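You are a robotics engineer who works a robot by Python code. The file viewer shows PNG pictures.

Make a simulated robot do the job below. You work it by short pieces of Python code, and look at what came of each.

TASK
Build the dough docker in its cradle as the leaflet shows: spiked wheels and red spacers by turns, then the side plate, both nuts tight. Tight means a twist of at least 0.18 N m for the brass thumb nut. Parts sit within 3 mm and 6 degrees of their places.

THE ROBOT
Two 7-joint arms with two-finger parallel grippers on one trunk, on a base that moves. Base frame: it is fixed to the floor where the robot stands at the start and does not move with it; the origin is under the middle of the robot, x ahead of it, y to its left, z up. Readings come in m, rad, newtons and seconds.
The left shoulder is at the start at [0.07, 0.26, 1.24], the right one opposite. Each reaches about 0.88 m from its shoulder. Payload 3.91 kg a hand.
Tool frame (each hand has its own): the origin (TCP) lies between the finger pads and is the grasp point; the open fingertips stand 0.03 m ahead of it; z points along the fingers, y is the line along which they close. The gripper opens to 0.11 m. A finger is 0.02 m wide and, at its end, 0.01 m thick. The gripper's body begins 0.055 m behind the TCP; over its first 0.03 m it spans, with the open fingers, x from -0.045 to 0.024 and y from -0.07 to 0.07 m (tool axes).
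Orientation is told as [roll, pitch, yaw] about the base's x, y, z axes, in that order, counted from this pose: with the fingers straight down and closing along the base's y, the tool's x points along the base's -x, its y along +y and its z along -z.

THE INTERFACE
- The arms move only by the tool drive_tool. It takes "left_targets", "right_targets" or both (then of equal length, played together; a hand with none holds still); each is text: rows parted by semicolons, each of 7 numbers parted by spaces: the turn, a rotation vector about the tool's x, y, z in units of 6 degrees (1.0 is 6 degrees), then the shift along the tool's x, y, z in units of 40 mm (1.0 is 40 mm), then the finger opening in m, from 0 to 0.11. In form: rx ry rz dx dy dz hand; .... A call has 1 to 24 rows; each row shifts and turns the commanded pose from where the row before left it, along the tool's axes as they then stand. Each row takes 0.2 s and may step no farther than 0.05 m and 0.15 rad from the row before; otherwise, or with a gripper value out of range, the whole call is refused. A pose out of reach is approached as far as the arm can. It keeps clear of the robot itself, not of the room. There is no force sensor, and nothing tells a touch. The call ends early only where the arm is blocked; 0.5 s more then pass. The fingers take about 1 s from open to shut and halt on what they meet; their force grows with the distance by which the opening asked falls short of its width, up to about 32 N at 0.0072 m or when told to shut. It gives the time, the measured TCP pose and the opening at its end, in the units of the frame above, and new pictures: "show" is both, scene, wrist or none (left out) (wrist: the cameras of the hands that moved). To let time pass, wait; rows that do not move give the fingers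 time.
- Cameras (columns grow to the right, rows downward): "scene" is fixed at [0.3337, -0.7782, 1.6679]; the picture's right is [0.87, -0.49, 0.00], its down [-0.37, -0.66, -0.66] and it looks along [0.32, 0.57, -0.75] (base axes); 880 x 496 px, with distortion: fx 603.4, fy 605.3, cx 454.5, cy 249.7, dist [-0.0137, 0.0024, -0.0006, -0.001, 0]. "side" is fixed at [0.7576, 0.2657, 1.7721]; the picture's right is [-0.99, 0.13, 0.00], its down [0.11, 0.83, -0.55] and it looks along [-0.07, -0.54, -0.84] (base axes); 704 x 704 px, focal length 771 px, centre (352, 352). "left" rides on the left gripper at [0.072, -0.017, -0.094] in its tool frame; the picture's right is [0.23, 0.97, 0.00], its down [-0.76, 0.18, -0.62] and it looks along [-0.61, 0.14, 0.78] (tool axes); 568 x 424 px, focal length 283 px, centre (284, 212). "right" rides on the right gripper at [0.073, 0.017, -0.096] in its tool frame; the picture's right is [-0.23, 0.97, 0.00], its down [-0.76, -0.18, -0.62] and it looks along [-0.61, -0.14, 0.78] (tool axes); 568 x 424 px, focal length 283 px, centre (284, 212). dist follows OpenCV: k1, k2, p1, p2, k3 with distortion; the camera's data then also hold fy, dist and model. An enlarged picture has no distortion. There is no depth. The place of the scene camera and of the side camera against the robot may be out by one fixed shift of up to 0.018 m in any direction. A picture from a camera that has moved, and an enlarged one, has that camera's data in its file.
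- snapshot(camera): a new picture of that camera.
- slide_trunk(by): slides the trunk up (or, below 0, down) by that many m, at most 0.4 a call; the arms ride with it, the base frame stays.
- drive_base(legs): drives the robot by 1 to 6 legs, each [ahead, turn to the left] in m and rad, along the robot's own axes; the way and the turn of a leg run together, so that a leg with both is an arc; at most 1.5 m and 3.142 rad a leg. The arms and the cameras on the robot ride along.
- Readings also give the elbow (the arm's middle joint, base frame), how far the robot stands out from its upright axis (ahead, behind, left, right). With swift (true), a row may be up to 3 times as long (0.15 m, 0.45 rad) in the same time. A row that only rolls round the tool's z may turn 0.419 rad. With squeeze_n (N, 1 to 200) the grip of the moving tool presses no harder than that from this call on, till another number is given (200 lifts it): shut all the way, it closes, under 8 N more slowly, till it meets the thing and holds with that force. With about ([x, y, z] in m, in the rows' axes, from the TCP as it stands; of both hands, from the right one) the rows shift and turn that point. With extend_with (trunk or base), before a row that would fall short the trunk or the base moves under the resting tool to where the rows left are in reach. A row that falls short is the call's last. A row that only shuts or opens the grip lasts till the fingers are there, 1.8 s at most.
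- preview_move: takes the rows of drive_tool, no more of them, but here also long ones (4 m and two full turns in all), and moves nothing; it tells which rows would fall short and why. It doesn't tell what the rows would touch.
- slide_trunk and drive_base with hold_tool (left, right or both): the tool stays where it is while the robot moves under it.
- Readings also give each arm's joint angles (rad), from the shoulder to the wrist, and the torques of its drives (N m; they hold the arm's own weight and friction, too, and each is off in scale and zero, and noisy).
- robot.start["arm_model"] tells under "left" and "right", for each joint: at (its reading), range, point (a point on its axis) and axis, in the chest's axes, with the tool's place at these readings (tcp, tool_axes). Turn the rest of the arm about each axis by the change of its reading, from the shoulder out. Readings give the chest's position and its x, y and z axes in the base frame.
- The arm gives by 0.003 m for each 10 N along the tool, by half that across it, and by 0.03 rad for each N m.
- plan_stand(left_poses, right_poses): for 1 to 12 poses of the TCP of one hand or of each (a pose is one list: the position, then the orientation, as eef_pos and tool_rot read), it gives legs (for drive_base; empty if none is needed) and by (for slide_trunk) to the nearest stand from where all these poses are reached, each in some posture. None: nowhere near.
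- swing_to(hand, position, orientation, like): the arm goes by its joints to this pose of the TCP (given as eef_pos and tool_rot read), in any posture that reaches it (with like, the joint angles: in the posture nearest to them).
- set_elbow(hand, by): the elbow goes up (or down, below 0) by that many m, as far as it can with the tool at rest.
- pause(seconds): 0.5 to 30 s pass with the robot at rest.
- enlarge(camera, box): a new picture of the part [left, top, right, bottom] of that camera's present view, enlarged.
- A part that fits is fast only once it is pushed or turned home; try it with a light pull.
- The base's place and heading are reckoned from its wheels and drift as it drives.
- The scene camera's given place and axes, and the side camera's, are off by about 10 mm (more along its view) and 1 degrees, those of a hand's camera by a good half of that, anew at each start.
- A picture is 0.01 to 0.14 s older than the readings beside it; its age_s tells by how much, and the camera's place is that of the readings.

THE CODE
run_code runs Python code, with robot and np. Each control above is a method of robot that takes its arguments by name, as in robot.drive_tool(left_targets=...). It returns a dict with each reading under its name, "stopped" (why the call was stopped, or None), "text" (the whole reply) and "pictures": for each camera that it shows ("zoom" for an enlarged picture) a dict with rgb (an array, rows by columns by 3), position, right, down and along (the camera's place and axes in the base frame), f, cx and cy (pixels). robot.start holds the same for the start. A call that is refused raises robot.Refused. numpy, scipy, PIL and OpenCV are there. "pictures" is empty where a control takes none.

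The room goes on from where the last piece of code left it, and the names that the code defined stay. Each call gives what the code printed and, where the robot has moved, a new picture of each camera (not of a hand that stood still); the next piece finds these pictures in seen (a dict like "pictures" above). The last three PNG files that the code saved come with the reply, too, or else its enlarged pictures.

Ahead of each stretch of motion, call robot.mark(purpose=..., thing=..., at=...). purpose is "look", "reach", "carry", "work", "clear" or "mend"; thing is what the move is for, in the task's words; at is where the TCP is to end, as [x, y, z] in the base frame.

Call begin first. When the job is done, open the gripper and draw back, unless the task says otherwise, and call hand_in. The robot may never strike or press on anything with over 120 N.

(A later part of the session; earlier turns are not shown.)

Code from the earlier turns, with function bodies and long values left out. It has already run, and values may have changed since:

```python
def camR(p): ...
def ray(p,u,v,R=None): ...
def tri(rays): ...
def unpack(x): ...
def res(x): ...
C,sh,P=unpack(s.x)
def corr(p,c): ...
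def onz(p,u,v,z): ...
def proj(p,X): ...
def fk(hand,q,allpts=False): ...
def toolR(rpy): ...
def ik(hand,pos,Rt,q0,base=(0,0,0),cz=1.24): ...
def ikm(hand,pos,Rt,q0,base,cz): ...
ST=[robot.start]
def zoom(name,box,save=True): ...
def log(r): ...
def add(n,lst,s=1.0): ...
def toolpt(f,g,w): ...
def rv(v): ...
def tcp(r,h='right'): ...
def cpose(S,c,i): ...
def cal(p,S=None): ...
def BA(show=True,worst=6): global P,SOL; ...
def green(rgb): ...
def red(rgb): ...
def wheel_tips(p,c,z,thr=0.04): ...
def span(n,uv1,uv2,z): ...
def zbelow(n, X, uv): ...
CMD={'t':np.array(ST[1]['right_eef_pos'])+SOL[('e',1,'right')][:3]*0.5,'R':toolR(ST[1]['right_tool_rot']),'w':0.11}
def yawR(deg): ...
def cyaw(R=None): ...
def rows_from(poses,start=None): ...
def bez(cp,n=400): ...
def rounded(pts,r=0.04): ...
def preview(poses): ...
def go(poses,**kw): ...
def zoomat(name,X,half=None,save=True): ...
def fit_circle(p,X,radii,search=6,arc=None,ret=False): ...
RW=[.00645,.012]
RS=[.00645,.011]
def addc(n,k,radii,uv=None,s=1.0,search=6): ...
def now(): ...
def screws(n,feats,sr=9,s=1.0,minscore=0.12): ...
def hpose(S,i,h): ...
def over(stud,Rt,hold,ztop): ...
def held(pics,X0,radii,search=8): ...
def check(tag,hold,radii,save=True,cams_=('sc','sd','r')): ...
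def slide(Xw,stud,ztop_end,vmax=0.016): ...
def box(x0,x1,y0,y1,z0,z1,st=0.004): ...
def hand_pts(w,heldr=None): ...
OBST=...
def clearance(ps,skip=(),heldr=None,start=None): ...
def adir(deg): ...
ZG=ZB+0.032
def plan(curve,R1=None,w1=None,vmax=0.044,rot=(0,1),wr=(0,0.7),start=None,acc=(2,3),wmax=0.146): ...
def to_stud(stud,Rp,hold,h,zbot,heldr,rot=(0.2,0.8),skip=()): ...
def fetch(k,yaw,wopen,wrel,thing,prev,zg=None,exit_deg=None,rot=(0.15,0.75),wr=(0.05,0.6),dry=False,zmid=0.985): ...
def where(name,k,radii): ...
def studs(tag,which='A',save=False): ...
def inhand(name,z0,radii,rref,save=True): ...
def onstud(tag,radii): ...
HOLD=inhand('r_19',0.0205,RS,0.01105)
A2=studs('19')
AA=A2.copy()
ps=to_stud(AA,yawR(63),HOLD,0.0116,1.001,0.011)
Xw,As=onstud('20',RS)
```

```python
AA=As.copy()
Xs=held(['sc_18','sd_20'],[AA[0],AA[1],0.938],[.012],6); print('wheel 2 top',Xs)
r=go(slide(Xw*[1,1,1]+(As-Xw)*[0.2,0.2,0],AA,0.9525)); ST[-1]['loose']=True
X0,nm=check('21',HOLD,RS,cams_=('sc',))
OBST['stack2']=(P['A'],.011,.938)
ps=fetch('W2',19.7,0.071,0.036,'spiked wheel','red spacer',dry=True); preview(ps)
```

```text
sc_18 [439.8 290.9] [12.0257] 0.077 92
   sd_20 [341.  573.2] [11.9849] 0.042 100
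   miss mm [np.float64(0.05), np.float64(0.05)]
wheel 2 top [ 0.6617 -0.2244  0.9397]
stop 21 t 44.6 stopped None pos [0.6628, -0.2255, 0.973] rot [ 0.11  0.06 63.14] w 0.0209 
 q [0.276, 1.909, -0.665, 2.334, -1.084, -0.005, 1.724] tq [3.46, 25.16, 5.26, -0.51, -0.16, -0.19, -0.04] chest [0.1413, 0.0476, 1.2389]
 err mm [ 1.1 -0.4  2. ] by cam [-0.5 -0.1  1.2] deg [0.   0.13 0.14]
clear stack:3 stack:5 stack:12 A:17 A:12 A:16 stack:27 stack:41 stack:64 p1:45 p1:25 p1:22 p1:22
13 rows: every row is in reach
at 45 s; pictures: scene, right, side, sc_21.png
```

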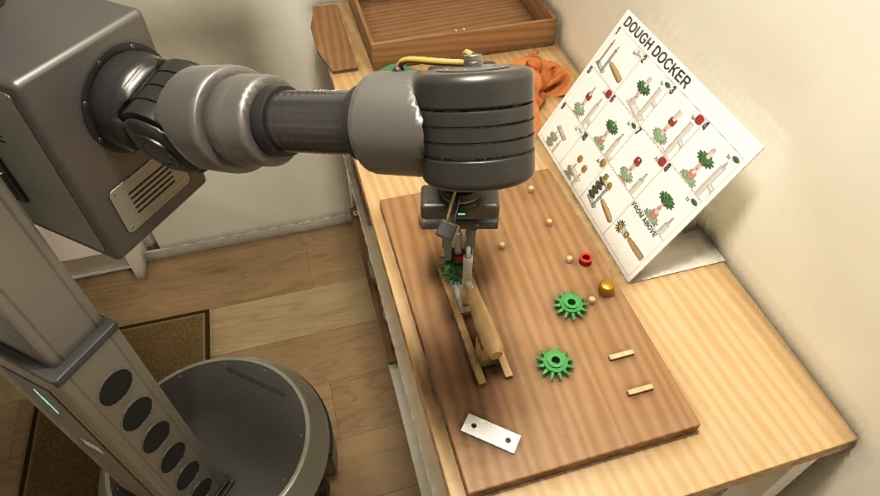

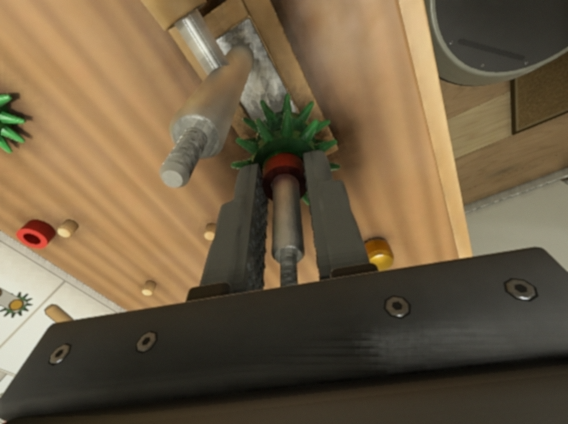

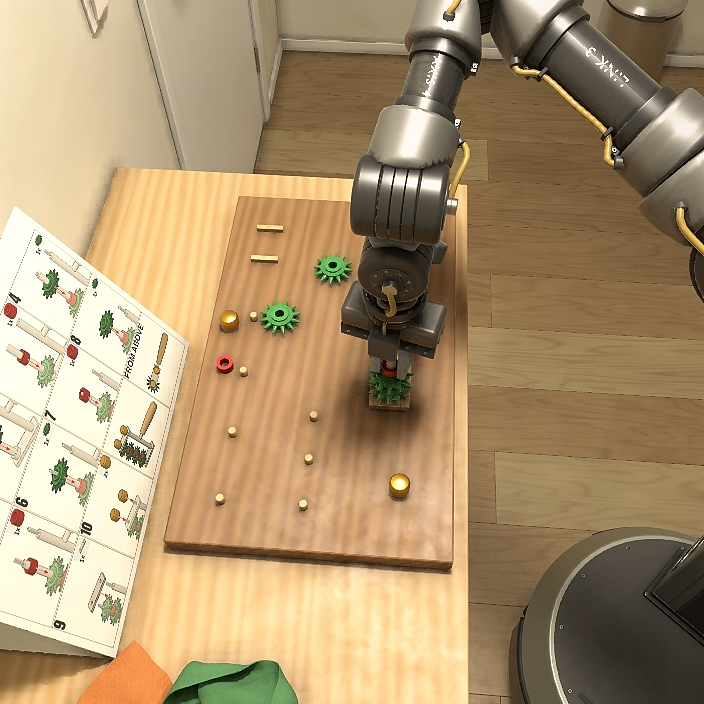

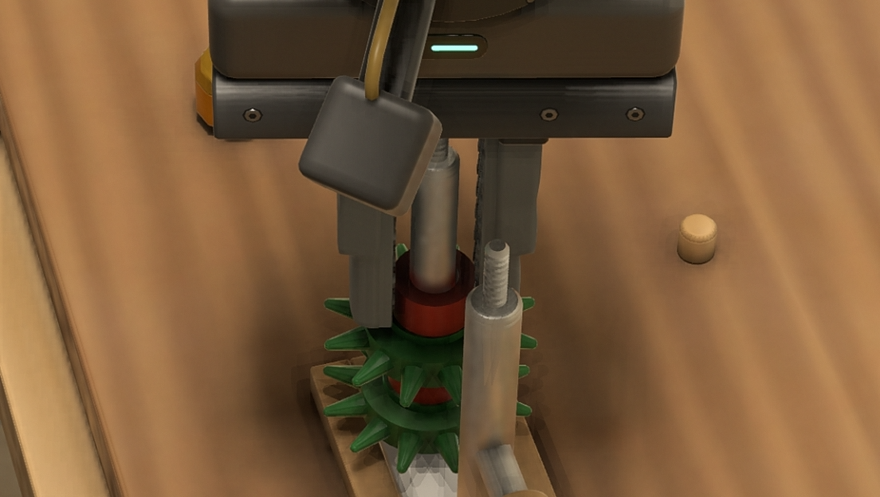

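```python
OFF=np.array([.0003,.0005,.0012])
fetch('W2',19.7,0.071,0.036,'spiked wheel','red spacer')
h=where('r_23','W2',RW); zoomat('sc_23',AA+[0,0,-0.06]); zoomat('sd_23',AA+[0,0,-0.06])
```

```text
clear stack:3 stack:5 stack:12 A:16 A:12 A:16 stack:26 stack:41 stack:64 p1:45 p1:25 p1:23 p1:23
stop 22 t 45.2 stopped None pos [0.6632, -0.2258, 0.9727] rot [ 0.11  0.06 63.14] w 0.0358 
 q [0.276, 1.909, -0.665, 2.332, -1.084, -0.005, 1.724] tq [3.15, 24.73, 5.39, -0.15, -0.04, -0.11, -0.05] chest [0.1415, 0.0474, 1.2389]
 err mm [ 1.5 -0.7  1.7] by cam [-0.2 -0.3  0.9] deg [0.   0.13 0.14]
stop 23 t 48.1 stopped None pos [0.7954, -0.3614, 0.9162] rot [-0.06 -0.06 19.94] w 0.071 
 q [0.216, 1.768, -0.784, 1.541, -1.012, 0.208, 1.808] tq [4.64, 34.07, 5.58, -1.02, 0.1, -0.07, -0.04] chest [0.1414, 0.0468, 1.2398]
 err mm [ 1.4 -0.9  1.1] by cam [-0.1 -0.2  0.6] deg [-0.03 -0.07  0.24]
part in tool mm [-0.3221  1.9886 16.5228] radii [ 6.3833 12.0822] 0.035 240 cmd depth 15.448640111864753
at 48 s; pictures: scene, right, side, r_23.png, sc_23.png, sd_23.png
```

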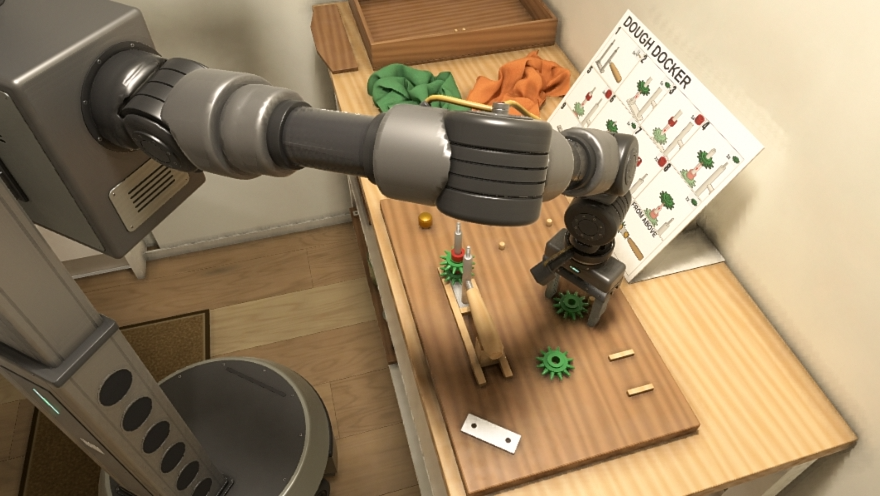

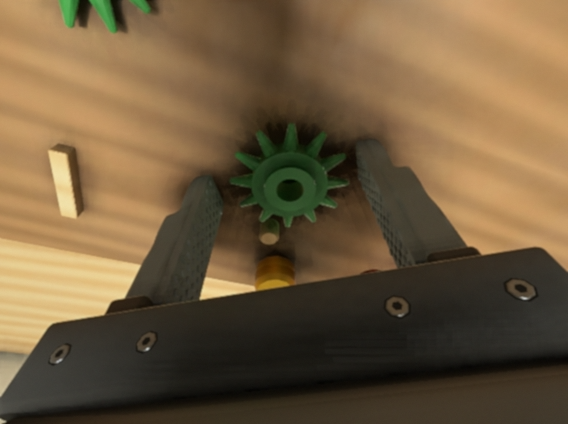

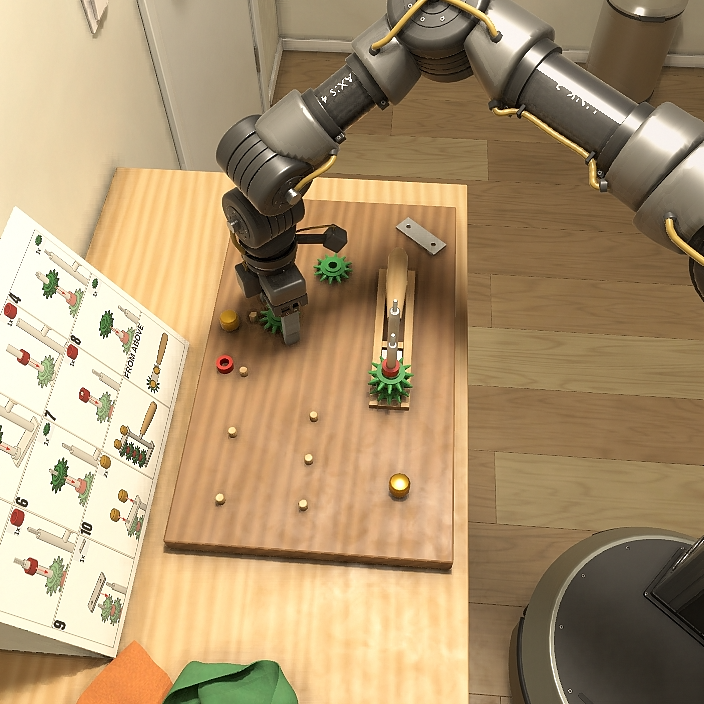

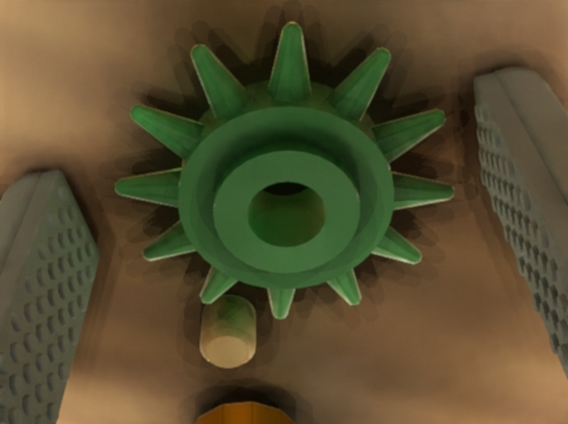

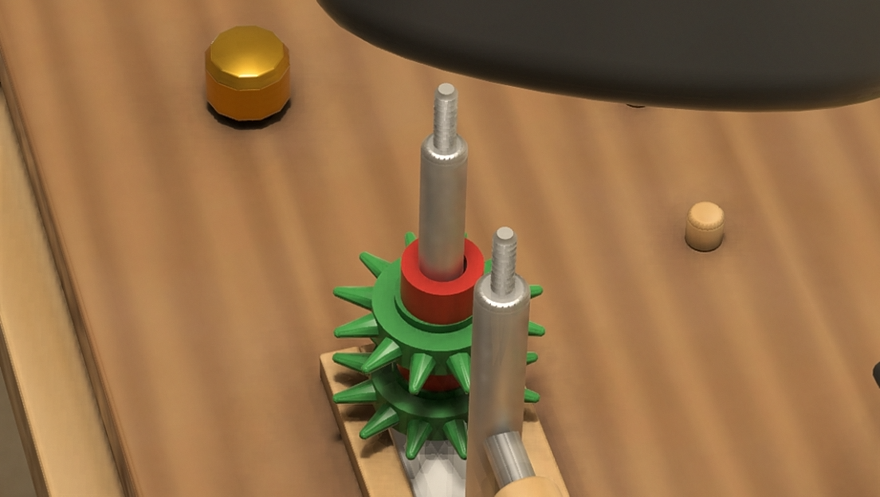

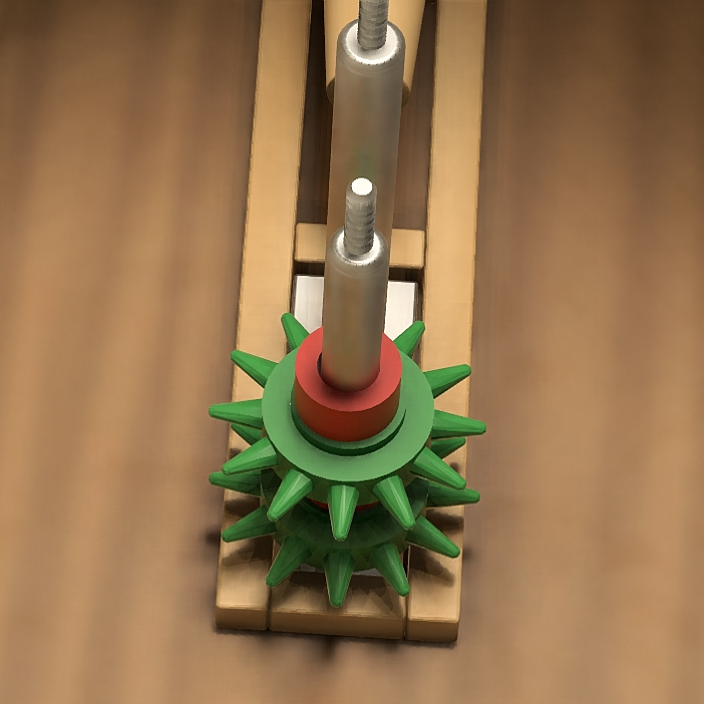

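```python
Xs=held(['sc_23','sd_23'],[AA[0],AA[1],0.9515],[.011],6); print('spacer 2 top',Xs)
t1=CMD['t']+CMD['R']@[0,0.0017,0]
r=go([(t1,CMD['R'],0.066),(t1,CMD['R'],0.050)]); ST[-1]['loose']=True
HOLD=inhand('r_24',0.0165,RW,0.01204)
A2=studs('24'); BB=studs('24','B')
```

```text
sc_23 [442.1 263.2] [10.9459] 0.052 102
   sd_23 [348.1 365.3] [11.0279] 0.033 99
   miss mm [np.float64(0.06), np.float64(0.06)]
spacer 2 top [ 0.6617 -0.2251  0.9516]
stop 24 t 49.0 stopped None pos [0.7938, -0.358, 0.9154] rot [-0.06 -0.06 19.94] w 0.0555 
 q [0.218, 1.766, -0.78, 1.548, -1.016, 0.202, 1.815] tq [4.1, 32.02, 6.18, -1.33, -0.03, -0.12, -0.1] chest [0.1413, 0.0468, 1.2398]
 err mm [0.3 0.9 0.3] by cam [0.7 1.2 1.1] deg [-0.03 -0.07  0.24]
in hand [ 0.2243 -0.0992 16.2636] for given depth [ 0.0685 -0.1328 16.5001] [ 6.4049 12.0659] 0.033 240
   sc_24A [439.6 249.5] [2.0013] 0.047 120
   sd_24A [352.5 351.6] [1.978] 0.027 120
   miss mm [np.float64(0.03), np.float64(0.03)]
stud A [ 0.6614 -0.2248  1.0174] [ 0.4347 -0.5582  0.2662]
   sc_24B [442.1 250.8] [2.0066] 0.042 120
   sd_24B [350.8 353. ] [1.9631] 0.033 120
   miss mm [np.float64(0.02), np.float64(0.02)]
stud B [ 0.6511 -0.2738  1.0174] [ 0.3302 -0.3669  0.1305]
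at 49 s; pictures: scene, right, side, r_24.png
```

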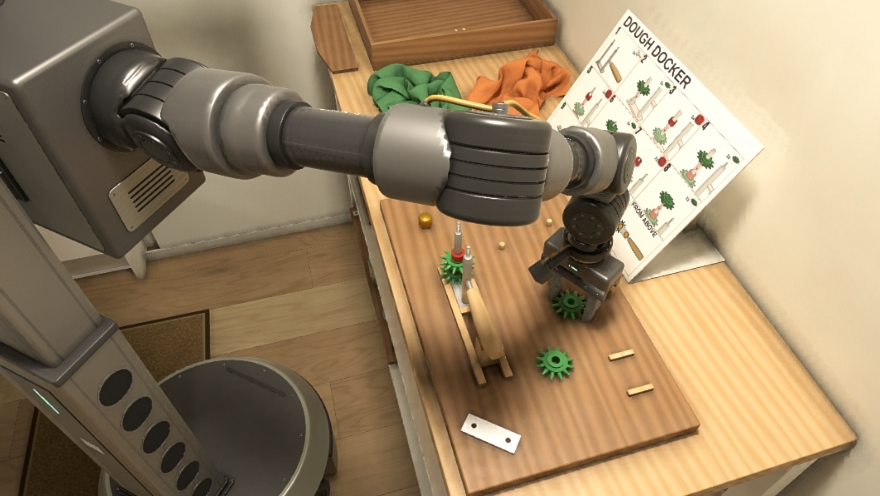

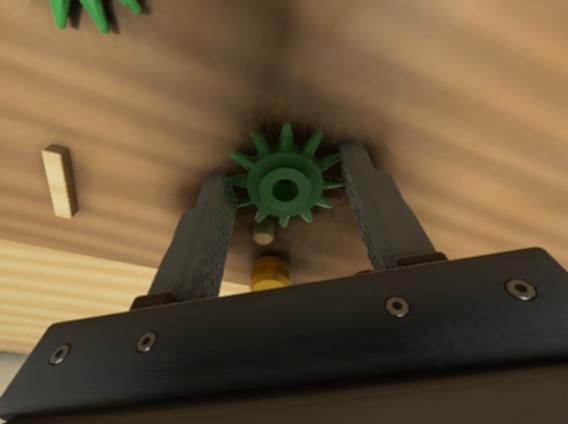

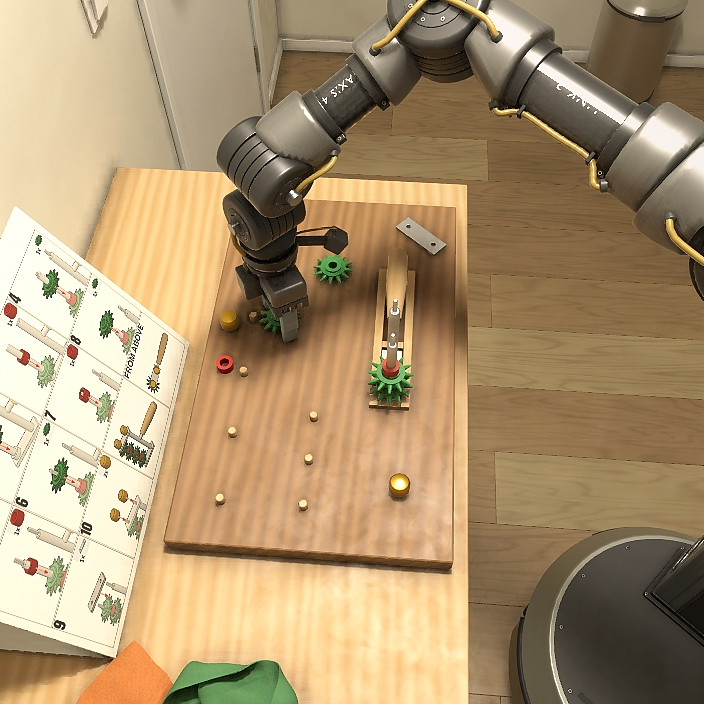

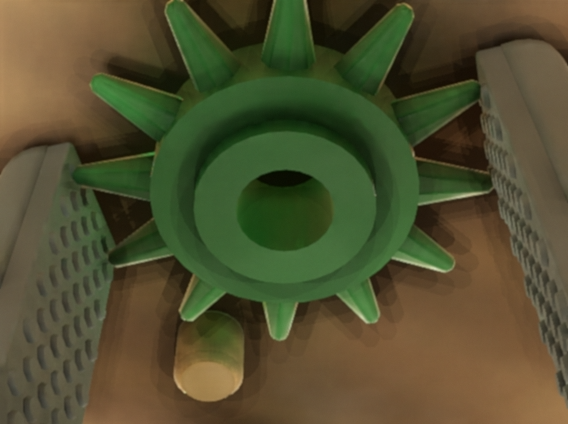

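```python
del OBST['W2']; AA=A2.copy(); OBST['stack2']=(P['A'],.011,.952)
OFF=np.array([.0,.0003,.0016])
ps=to_stud(AA,yawR(63),HOLD,0.016,1.001,0.0295); ps.append(ps[-1])
print([tuple(np.round((p_[0]-AA)*1000).astype(int).tolist()) for p_ in ps])
robot.mark(purpose='carry',thing='spiked wheel',at=[float(AA[0]),float(AA[1]),0.985])
r=go(ps); ST[-1]['loose']=True
Xw,As=onstud('25',RW)
```

```text
clear p1:3 p1:8 p1:40 N2:77 B:87 Bs:70 Bs:49 Bs:31 As:22 Bs:20 Bs:18
[(132, -134, -91), (130, -132, -64), (122, -123, -24), (114, -116, 8), (104, -106, 32), (89, -90, 47), (69, -70, 54), (45, -46, 55), (15, -15, 55), (1, -1, 45), (0, 0, 39), (0, 0, 34), (0, 0, 26), (0, 0, 19), (0, 0, 15), (0, 0, 14), (0, 0, 14)]
stop 25 t 52.5 stopped None pos [0.661, -0.2244, 1.0327] rot [-0.06  0.23 62.91] w 0.0555 
 q [0.302, 2.051, -0.56, 2.372, -1.096, 0.164, 1.761] tq [3.72, 23.59, 4.85, -1.41, 0.06, -0.13, -0.14] chest [0.1412, 0.0467, 1.2411]
 err mm [-0.4  0.4  1. ] by cam [-0.   0.8  2. ] deg [-0.23  0.05 -0.09]
   sc_25 [439.1 273.6] [ 6.3879 11.9907] 0.062 235
   sd_25 [349.8 379.9] [ 6.4475 12.0235] 0.052 207
   miss mm [np.float64(0.04), np.float64(0.04)]
   sc_25 [439.6 273.4] [2.0669] 0.045 120
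   sd_25 [349.4 378.7] [1.9983] 0.048 120
   miss mm [np.float64(0.04), np.float64(0.04)]
part [ 0.6614 -0.2246  1.0173] part-stud mm [-0.0563  0.1673 -0.1874] stud moved [0.008  0.0067 0.0008] actual-cmd [-0.0483  0.474   1.8594]
at 53 s; pictures: scene, right, side, sc_25.png, sd_25.png, r_25.png
```

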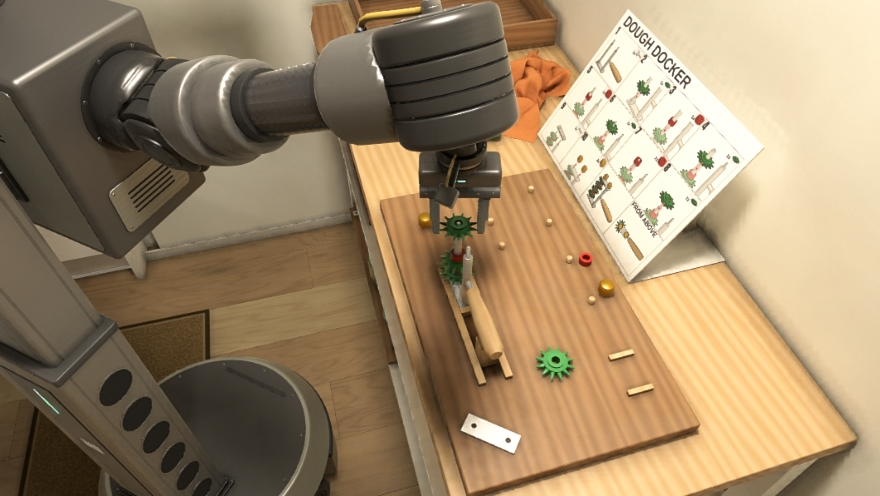

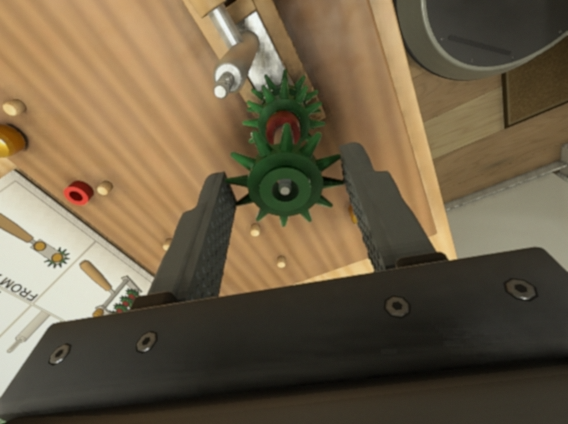

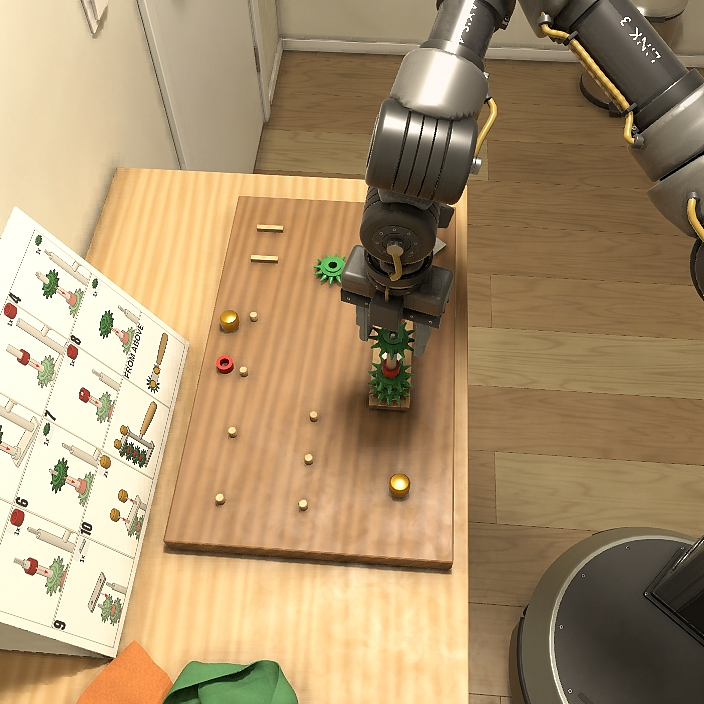

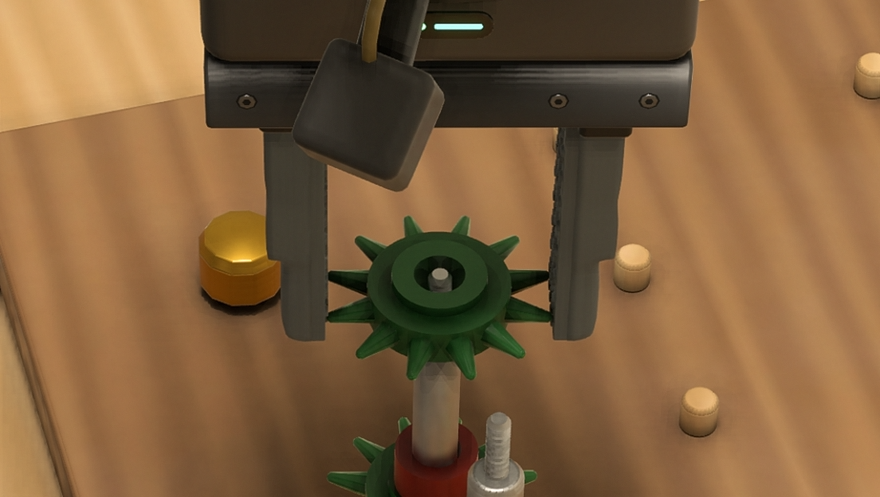

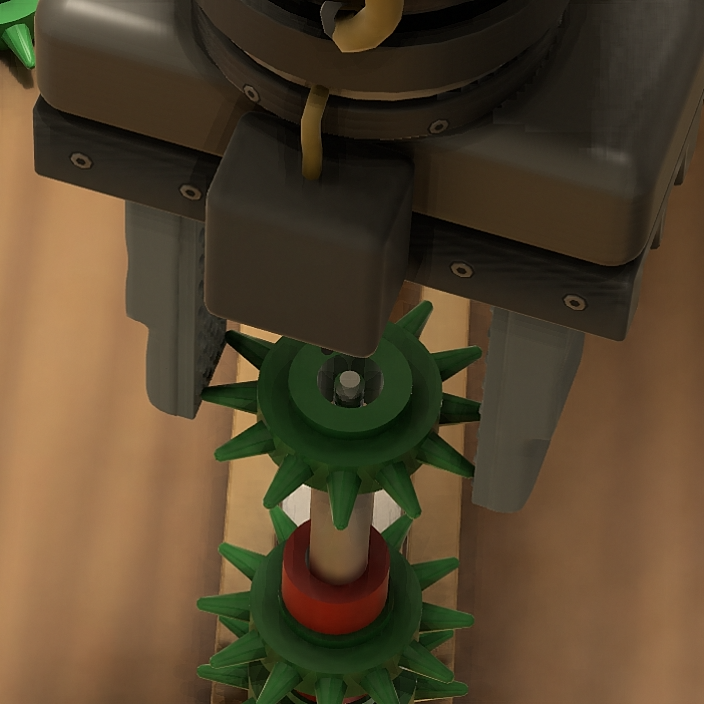

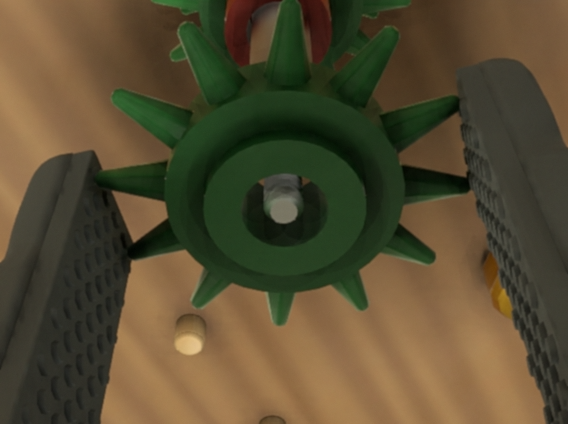

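```python
AA=As.copy()
r=go(slide(Xw,AA,0.969)); ST[-1]['loose']=True
X0,nm=check('26',HOLD,RW,cams_=('sc',))
OBST['stack']=(P['A'],.0295,.965)
def fetch(k,yaw,wopen,wrel,thing,prev,zg=None,exit_deg=None,rot=(0.15,0.75),wr=(0.05,0.6),dry=False,zmid=0.985,ex=(0.05,0.025),xy=None):
    c0=CMD['t'].copy(); xy=P[k] if xy is None else xy; tg=np.array([xy[0],xy[1],zg or ZG+0.0005])-OFF
    op=[(c0,CMD['R'],wrel)]; e1=c0+adir(cyaw() if exit_deg is None else exit_deg)*ex[0]+[0,0,ex[1]]
    cv=rounded([c0,e1,tg*[1,1,0]+[0,0,zmid],tg],r=[0.025,0.04])
    ps=plan(cv,yawR(yaw),wopen,start=op[-1],rot=rot,wr=wr,acc=(2,3))
    clearance(op+ps,skip=[k])
    if dry: return op+ps
    robot.mark(purpose='clear',thing=prev,at=[float(v) for v in c0]); go(op); ST[-1]['loose']=True
    robot.mark(purpose='reach',thing=thing,at=[float(v) for v in tg]); go(ps); ST[-1]['loose']=True
for yw in (0,-10,-20,130):
    ps=fetch('S2',yw,0.034,0.070,'red spacer','spiked wheel',dry=True,wr=(0.25,0.6),zg=ZG,ex=(0.04,0.035))
preview(fetch('S2',-10,0.034,0.070,'red spacer','spiked wheel',dry=True,wr=(0.25,0.6),zg=ZG,ex=(0.04,0.035)))
```

```text
stop 26 t 54.6 stopped None pos [0.6631, -0.2246, 0.9853] rot [-0.06  0.23 62.91] w 0.0555 
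 q [0.264, 1.946, -0.635, 2.346, -1.075, 0.024, 1.74] tq [3.31, 25.12, 5.06, -0.86, -0.04, -0.17, -0.09] chest [0.1411, 0.0467, 1.2411]
 err mm [1.6 0.4 1.9] by cam [-0.4  0.7  1.3] deg [-0.23  0.05 -0.09]
clear stack:-2 stack:5 stack:5 stack:15 stack:18 stack:21 stack:35 stack:54 stack:75 p2:70 p2:66 N2:40 p2:14 p2:9 p2:9
clear stack:-2 stack:5 stack:5 stack:16 stack:18 stack:20 stack:31 stack:48 stack:66 p2:76 p2:70 p2:66 N2:41 p2:17 p2:13 p2:13
clear stack:-2 stack:5 stack:5 stack:16 stack:18 stack:20 stack:29 stack:43 stack:59 As:73 p2:76 p2:70 p2:66 N2:41 p2:20 p2:16 p2:16
clear stack:-2 stack:5 stack:5 stack:15 A:14 stack:14 stack:20 stack:36 stack:54 stack:74 p2:69 p2:65 p2:40 p2:16 p2:13 p2:13
clear stack:-2 stack:5 stack:5 stack:16 stack:18 stack:20 stack:31 stack:48 stack:66 p2:76 p2:70 p2:66 N2:41 p2:17 p2:13 p2:13
16 rows: every row is in reach
at 55 s; pictures: scene, right, side, sc_26.png
```

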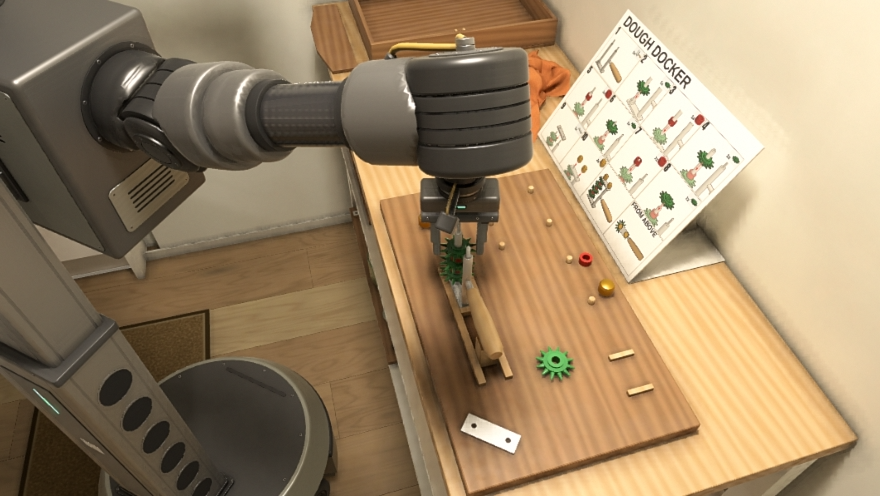

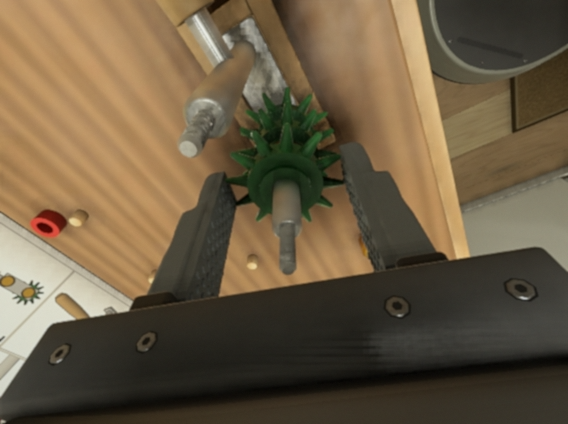

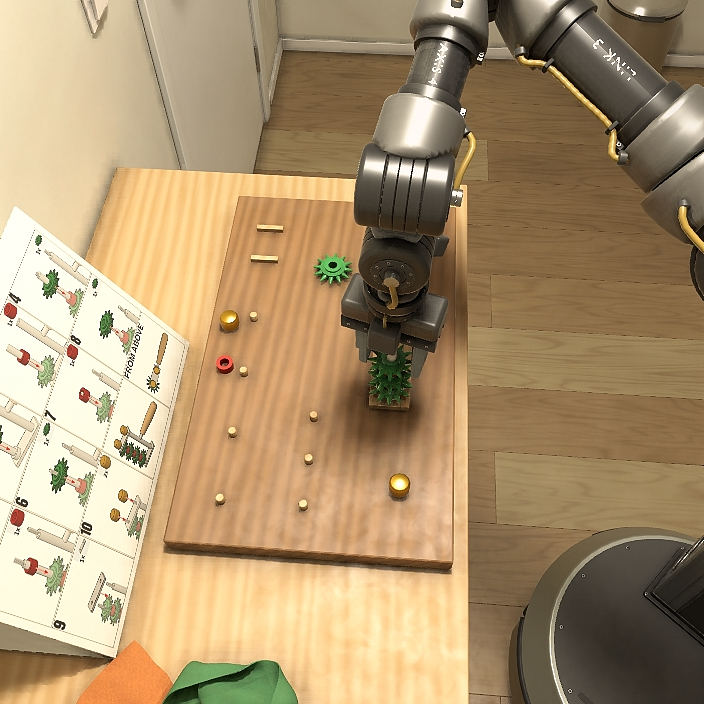

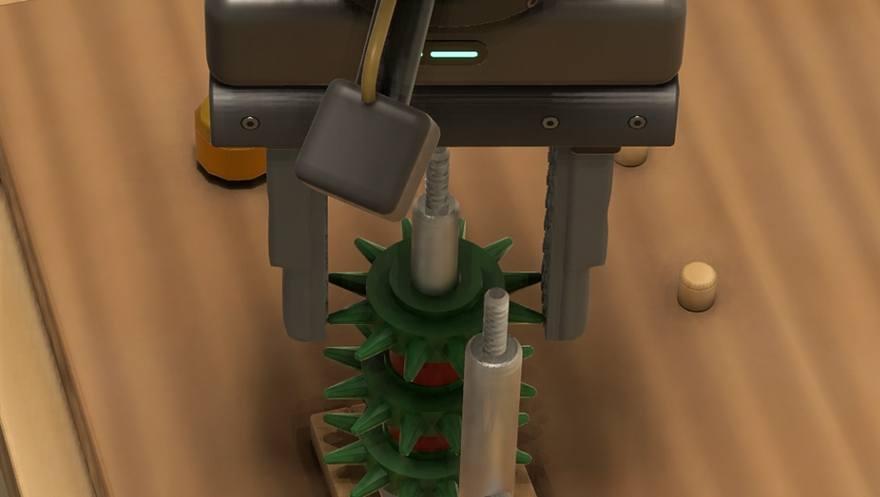

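```python
OFF=np.array([.0005,.0003,.0012])
fetch('S2',-4,0.034,0.070,'red spacer','spiked wheel',wr=(0.25,0.6),zg=ZG,ex=(0.04,0.035))
h=where('r_28','S2',RS); zoomat('sd_28',AA+[0,0,-0.05])
```

```text
clear stack:-2 stack:5 stack:5 stack:15 stack:18 stack:19 stack:30 stack:46 stack:64 p2:75 p2:69 p2:65 N2:39 p2:14 p2:10 p2:10
stop 27 t 55.4 stopped None pos [0.6635, -0.2248, 0.985] rot [-0.06  0.23 62.91] w 0.0693 
 q [0.262, 1.944, -0.635, 2.344, -1.075, 0.024, 1.738] tq [3.44, 24.4, 5.08, 0.03, 0.04, -0.04, -0.01] chest [0.1413, 0.0467, 1.2411]
 err mm [2.  0.2 1.6] by cam [0.1 0.5 1. ] deg [-0.23  0.05 -0.09]
stop 28 t 59.1 stopped None pos [0.8741, -0.2919, 0.9166] rot [-0.11 -0.06 -3.67] w 0.0336 
 q [-0.853, 1.906, 0.162, 1.33, -0.908, 0.372, 2.353] tq [9.19, 20.75, 4.82, -2.17, 0.04, -0.05, -0.09] chest [0.1421, 0.0463, 1.2393]
 err mm [1.1 0.9 2. ] by cam [0.2 0.2 1.1] deg [-0.12 -0.05  0.33]
part in tool mm [ 0.4756 -0.4801 21.0332] radii [ 6.3974 11.1207] 0.035 236 cmd depth 19.056854587568782
at 59 s; pictures: scene, right, side, r_28.png, sd_28.png
```

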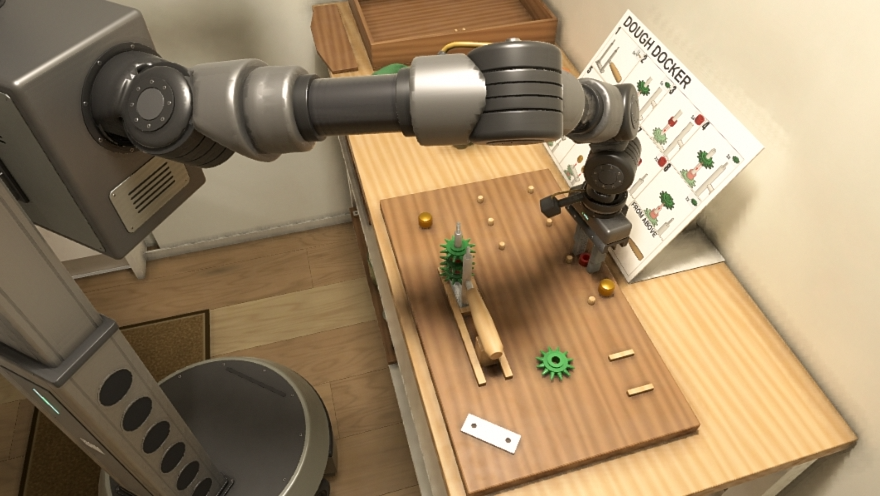

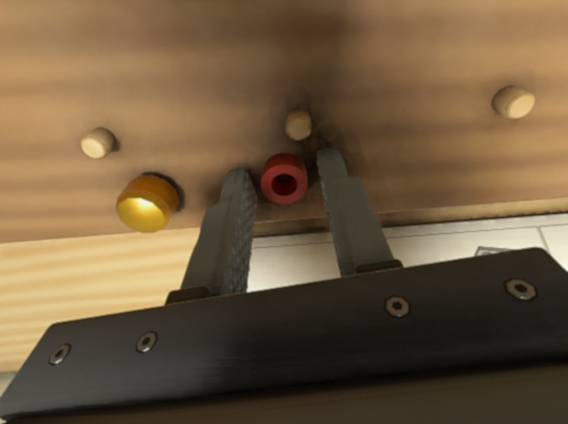

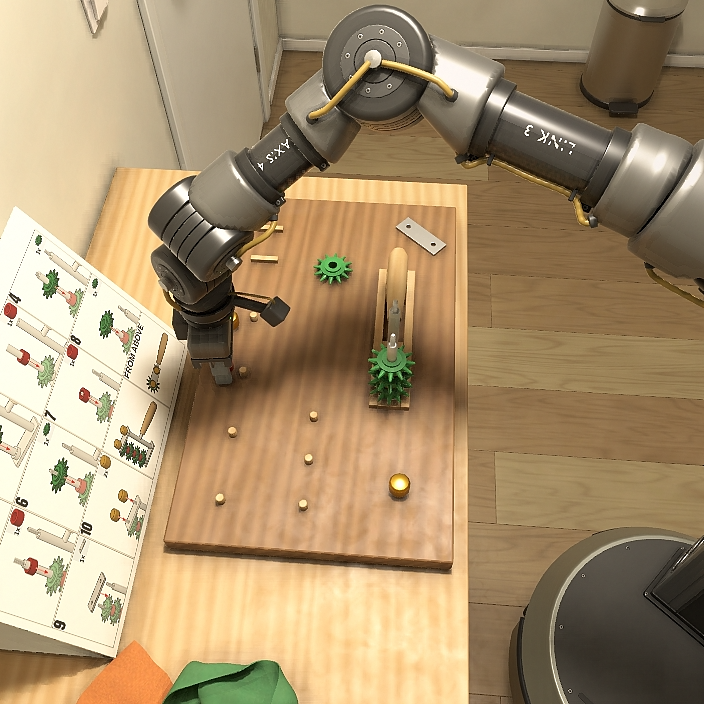

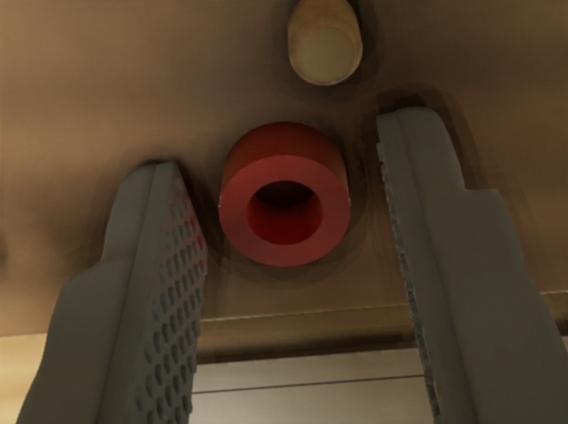

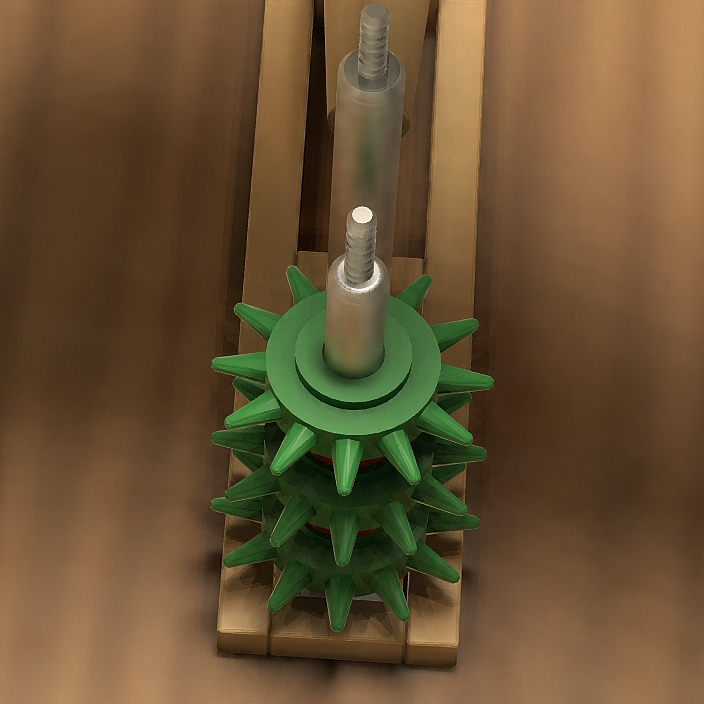

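```python
r=go([(CMD['t'],CMD['R'],0.017)]); ST[-1]['loose']=True
HOLD=inhand('r_29',0.0205,RS,0.01105)
A2=studs('29')
zoomat('sc_29s',AA+[0,0,-0.05],None,False); Xs=held(['sc_29s','sd_28'],[AA[0],AA[1],0.9676],[.012],6); print('wheel 3 top',Xs)
zoomat('r_29n',P['N2'],50)
```

```text
stop 29 t 59.9 stopped None pos [0.8746, -0.2923, 0.917] rot [-0.11 -0.06 -3.67] w 0.0209 
 q [-0.853, 1.908, 0.161, 1.326, -0.909, 0.374, 2.351] tq [8.7, 22.32, 4.57, -2.38, 0.07, 0.02, -0.14] chest [0.1423, 0.0463, 1.2394]
 err mm [1.6 0.5 2.4] by cam [ 0.7 -0.1  1.6] deg [-0.12 -0.05  0.33]
in hand [ 0.9234 -0.0991 20.9707] for given depth [ 1.2187 -0.0349 20.4989] [ 6.3624 11.0045] 0.038 231
   sc_29A [439.3 249.7] [1.9874] 0.058 120
   sd_29A [352.9 351.6] [1.9909] 0.056 120
   miss mm [np.float64(0.04), np.float64(0.04)]
stud A [ 0.6613 -0.2248  1.0174] [ 0.3402 -0.5494  0.2535]
   sc_29s [438.  249.2] [12.0133] 0.068 95
   sd_28 [353.2 352.1] [11.9736] 0.028 115
   miss mm [np.float64(0.05), np.float64(0.05)]
wheel 3 top [ 0.6613 -0.2247  0.9676]
at 60 s; pictures: scene, right, side, r_29.png, r_29n.png
```

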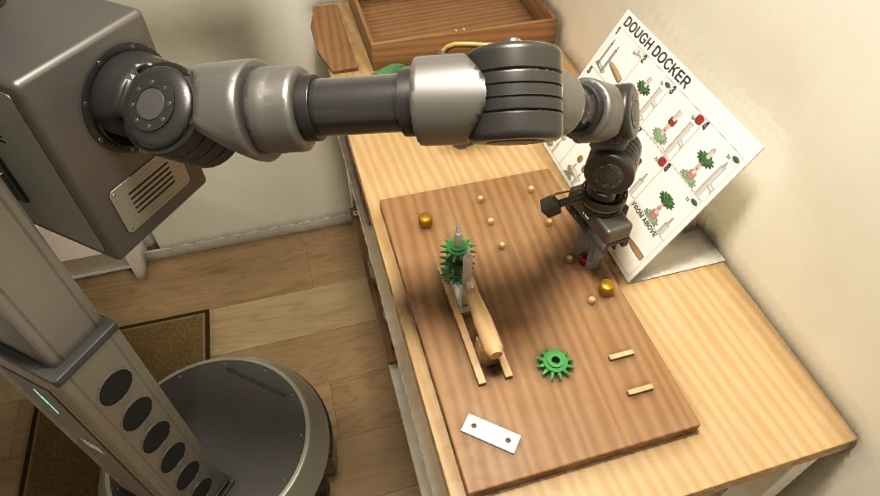

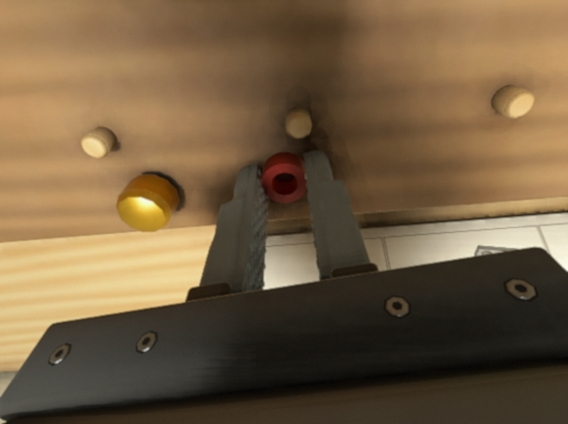

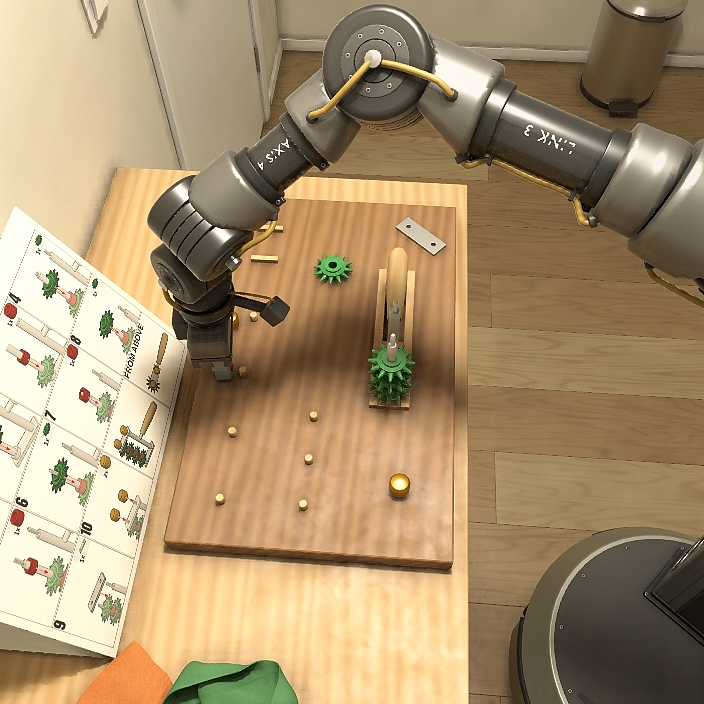

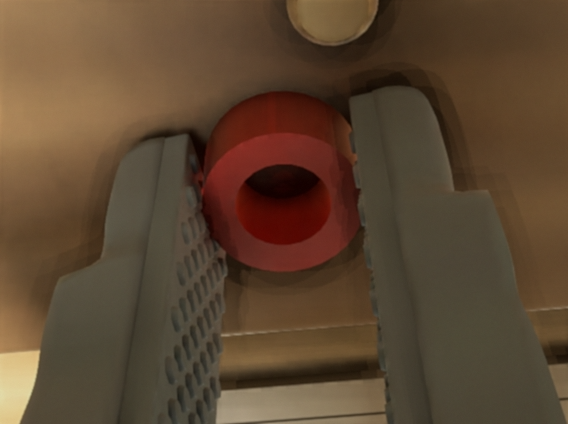

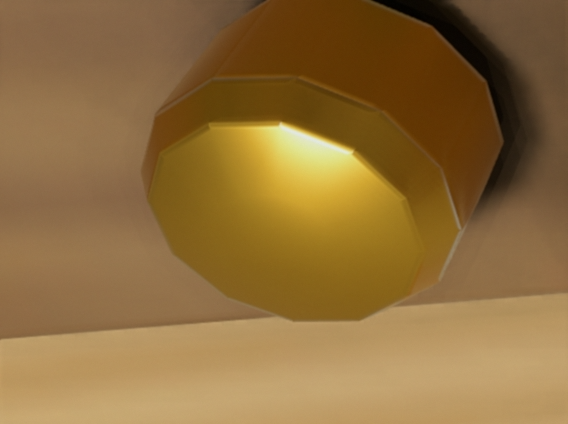

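```python
del OBST['S2']; AA=A2.copy()
OFF=np.array([-.0001,.0005,.0018])
ps=to_stud(AA,yawR(63),HOLD,0.012,1.001,0.011,rot=(0.1,0.85)); ps.append(ps[-1])
print([tuple(np.round((p_[0]-AA)*1000).astype(int).tolist()) for p_ in ps])
robot.mark(purpose='carry',thing='red spacer',at=[float(AA[0]),float(AA[1]),1.001])
r=go(ps); ST[-1]['loose']=True
Xw,As=onstud('30',RS)
```

```text
clear p2:9 p2:12 p2:35 p2:66 p2:91 p2:112 stack:118 As:100 As:74 As:46 As:24 As:14 As:9
[(212, -68, -92), (208, -67, -65), (195, -63, -32), (184, -59, -6), (173, -55, 17), (158, -51, 35), (138, -44, 48), (115, -37, 54), (90, -29, 55), (59, -19, 55), (21, -6, 55), (1, 0, 46), (0, 0, 39), (0, 0, 34), (0, 0, 27), (0, 0, 20), (0, 0, 15), (0, 0, 15), (0, 0, 15)]
stop 30 t 63.8 stopped None pos [0.6607, -0.2247, 1.0342] rot [ 0.11  0.   62.91] w 0.0209 
 q [0.323, 2.042, -0.567, 2.37, -1.11, 0.168, 1.756] tq [3.21, 23.12, 5.38, -1.25, 0.08, -0.07, -0.11] chest [0.1405, 0.0465, 1.24]
 err mm [-1.1 -0.3  2. ] by cam [-2.  -1.6  1.2] deg [ 0.05  0.1  -0.09]
   sc_30 [438.6 275.5] [ 6.3764 10.949 ] 0.12 231
   sd_30 [348.2 380.8] [ 6.4931 10.9845] 0.043 204
   miss mm [np.float64(0.03), np.float64(0.03)]
   sc_30 [439.5 261.6] [2.0549] 0.073 111
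   sd_30 [346.8 372.3] [2.0231] 0.085 109
   miss mm [np.float64(0.03), np.float64(0.03)]
part [ 0.6608 -0.2255  1.0133] part-stud mm [-0.5322 -0.7077 -4.1049] stud moved [ 0.0247 -0.0405  0.0207] actual-cmd [-0.6075 -0.2482  2.149 ]
at 64 s; pictures: scene, right, side, sc_30.png, sd_30.png, r_30.png
```

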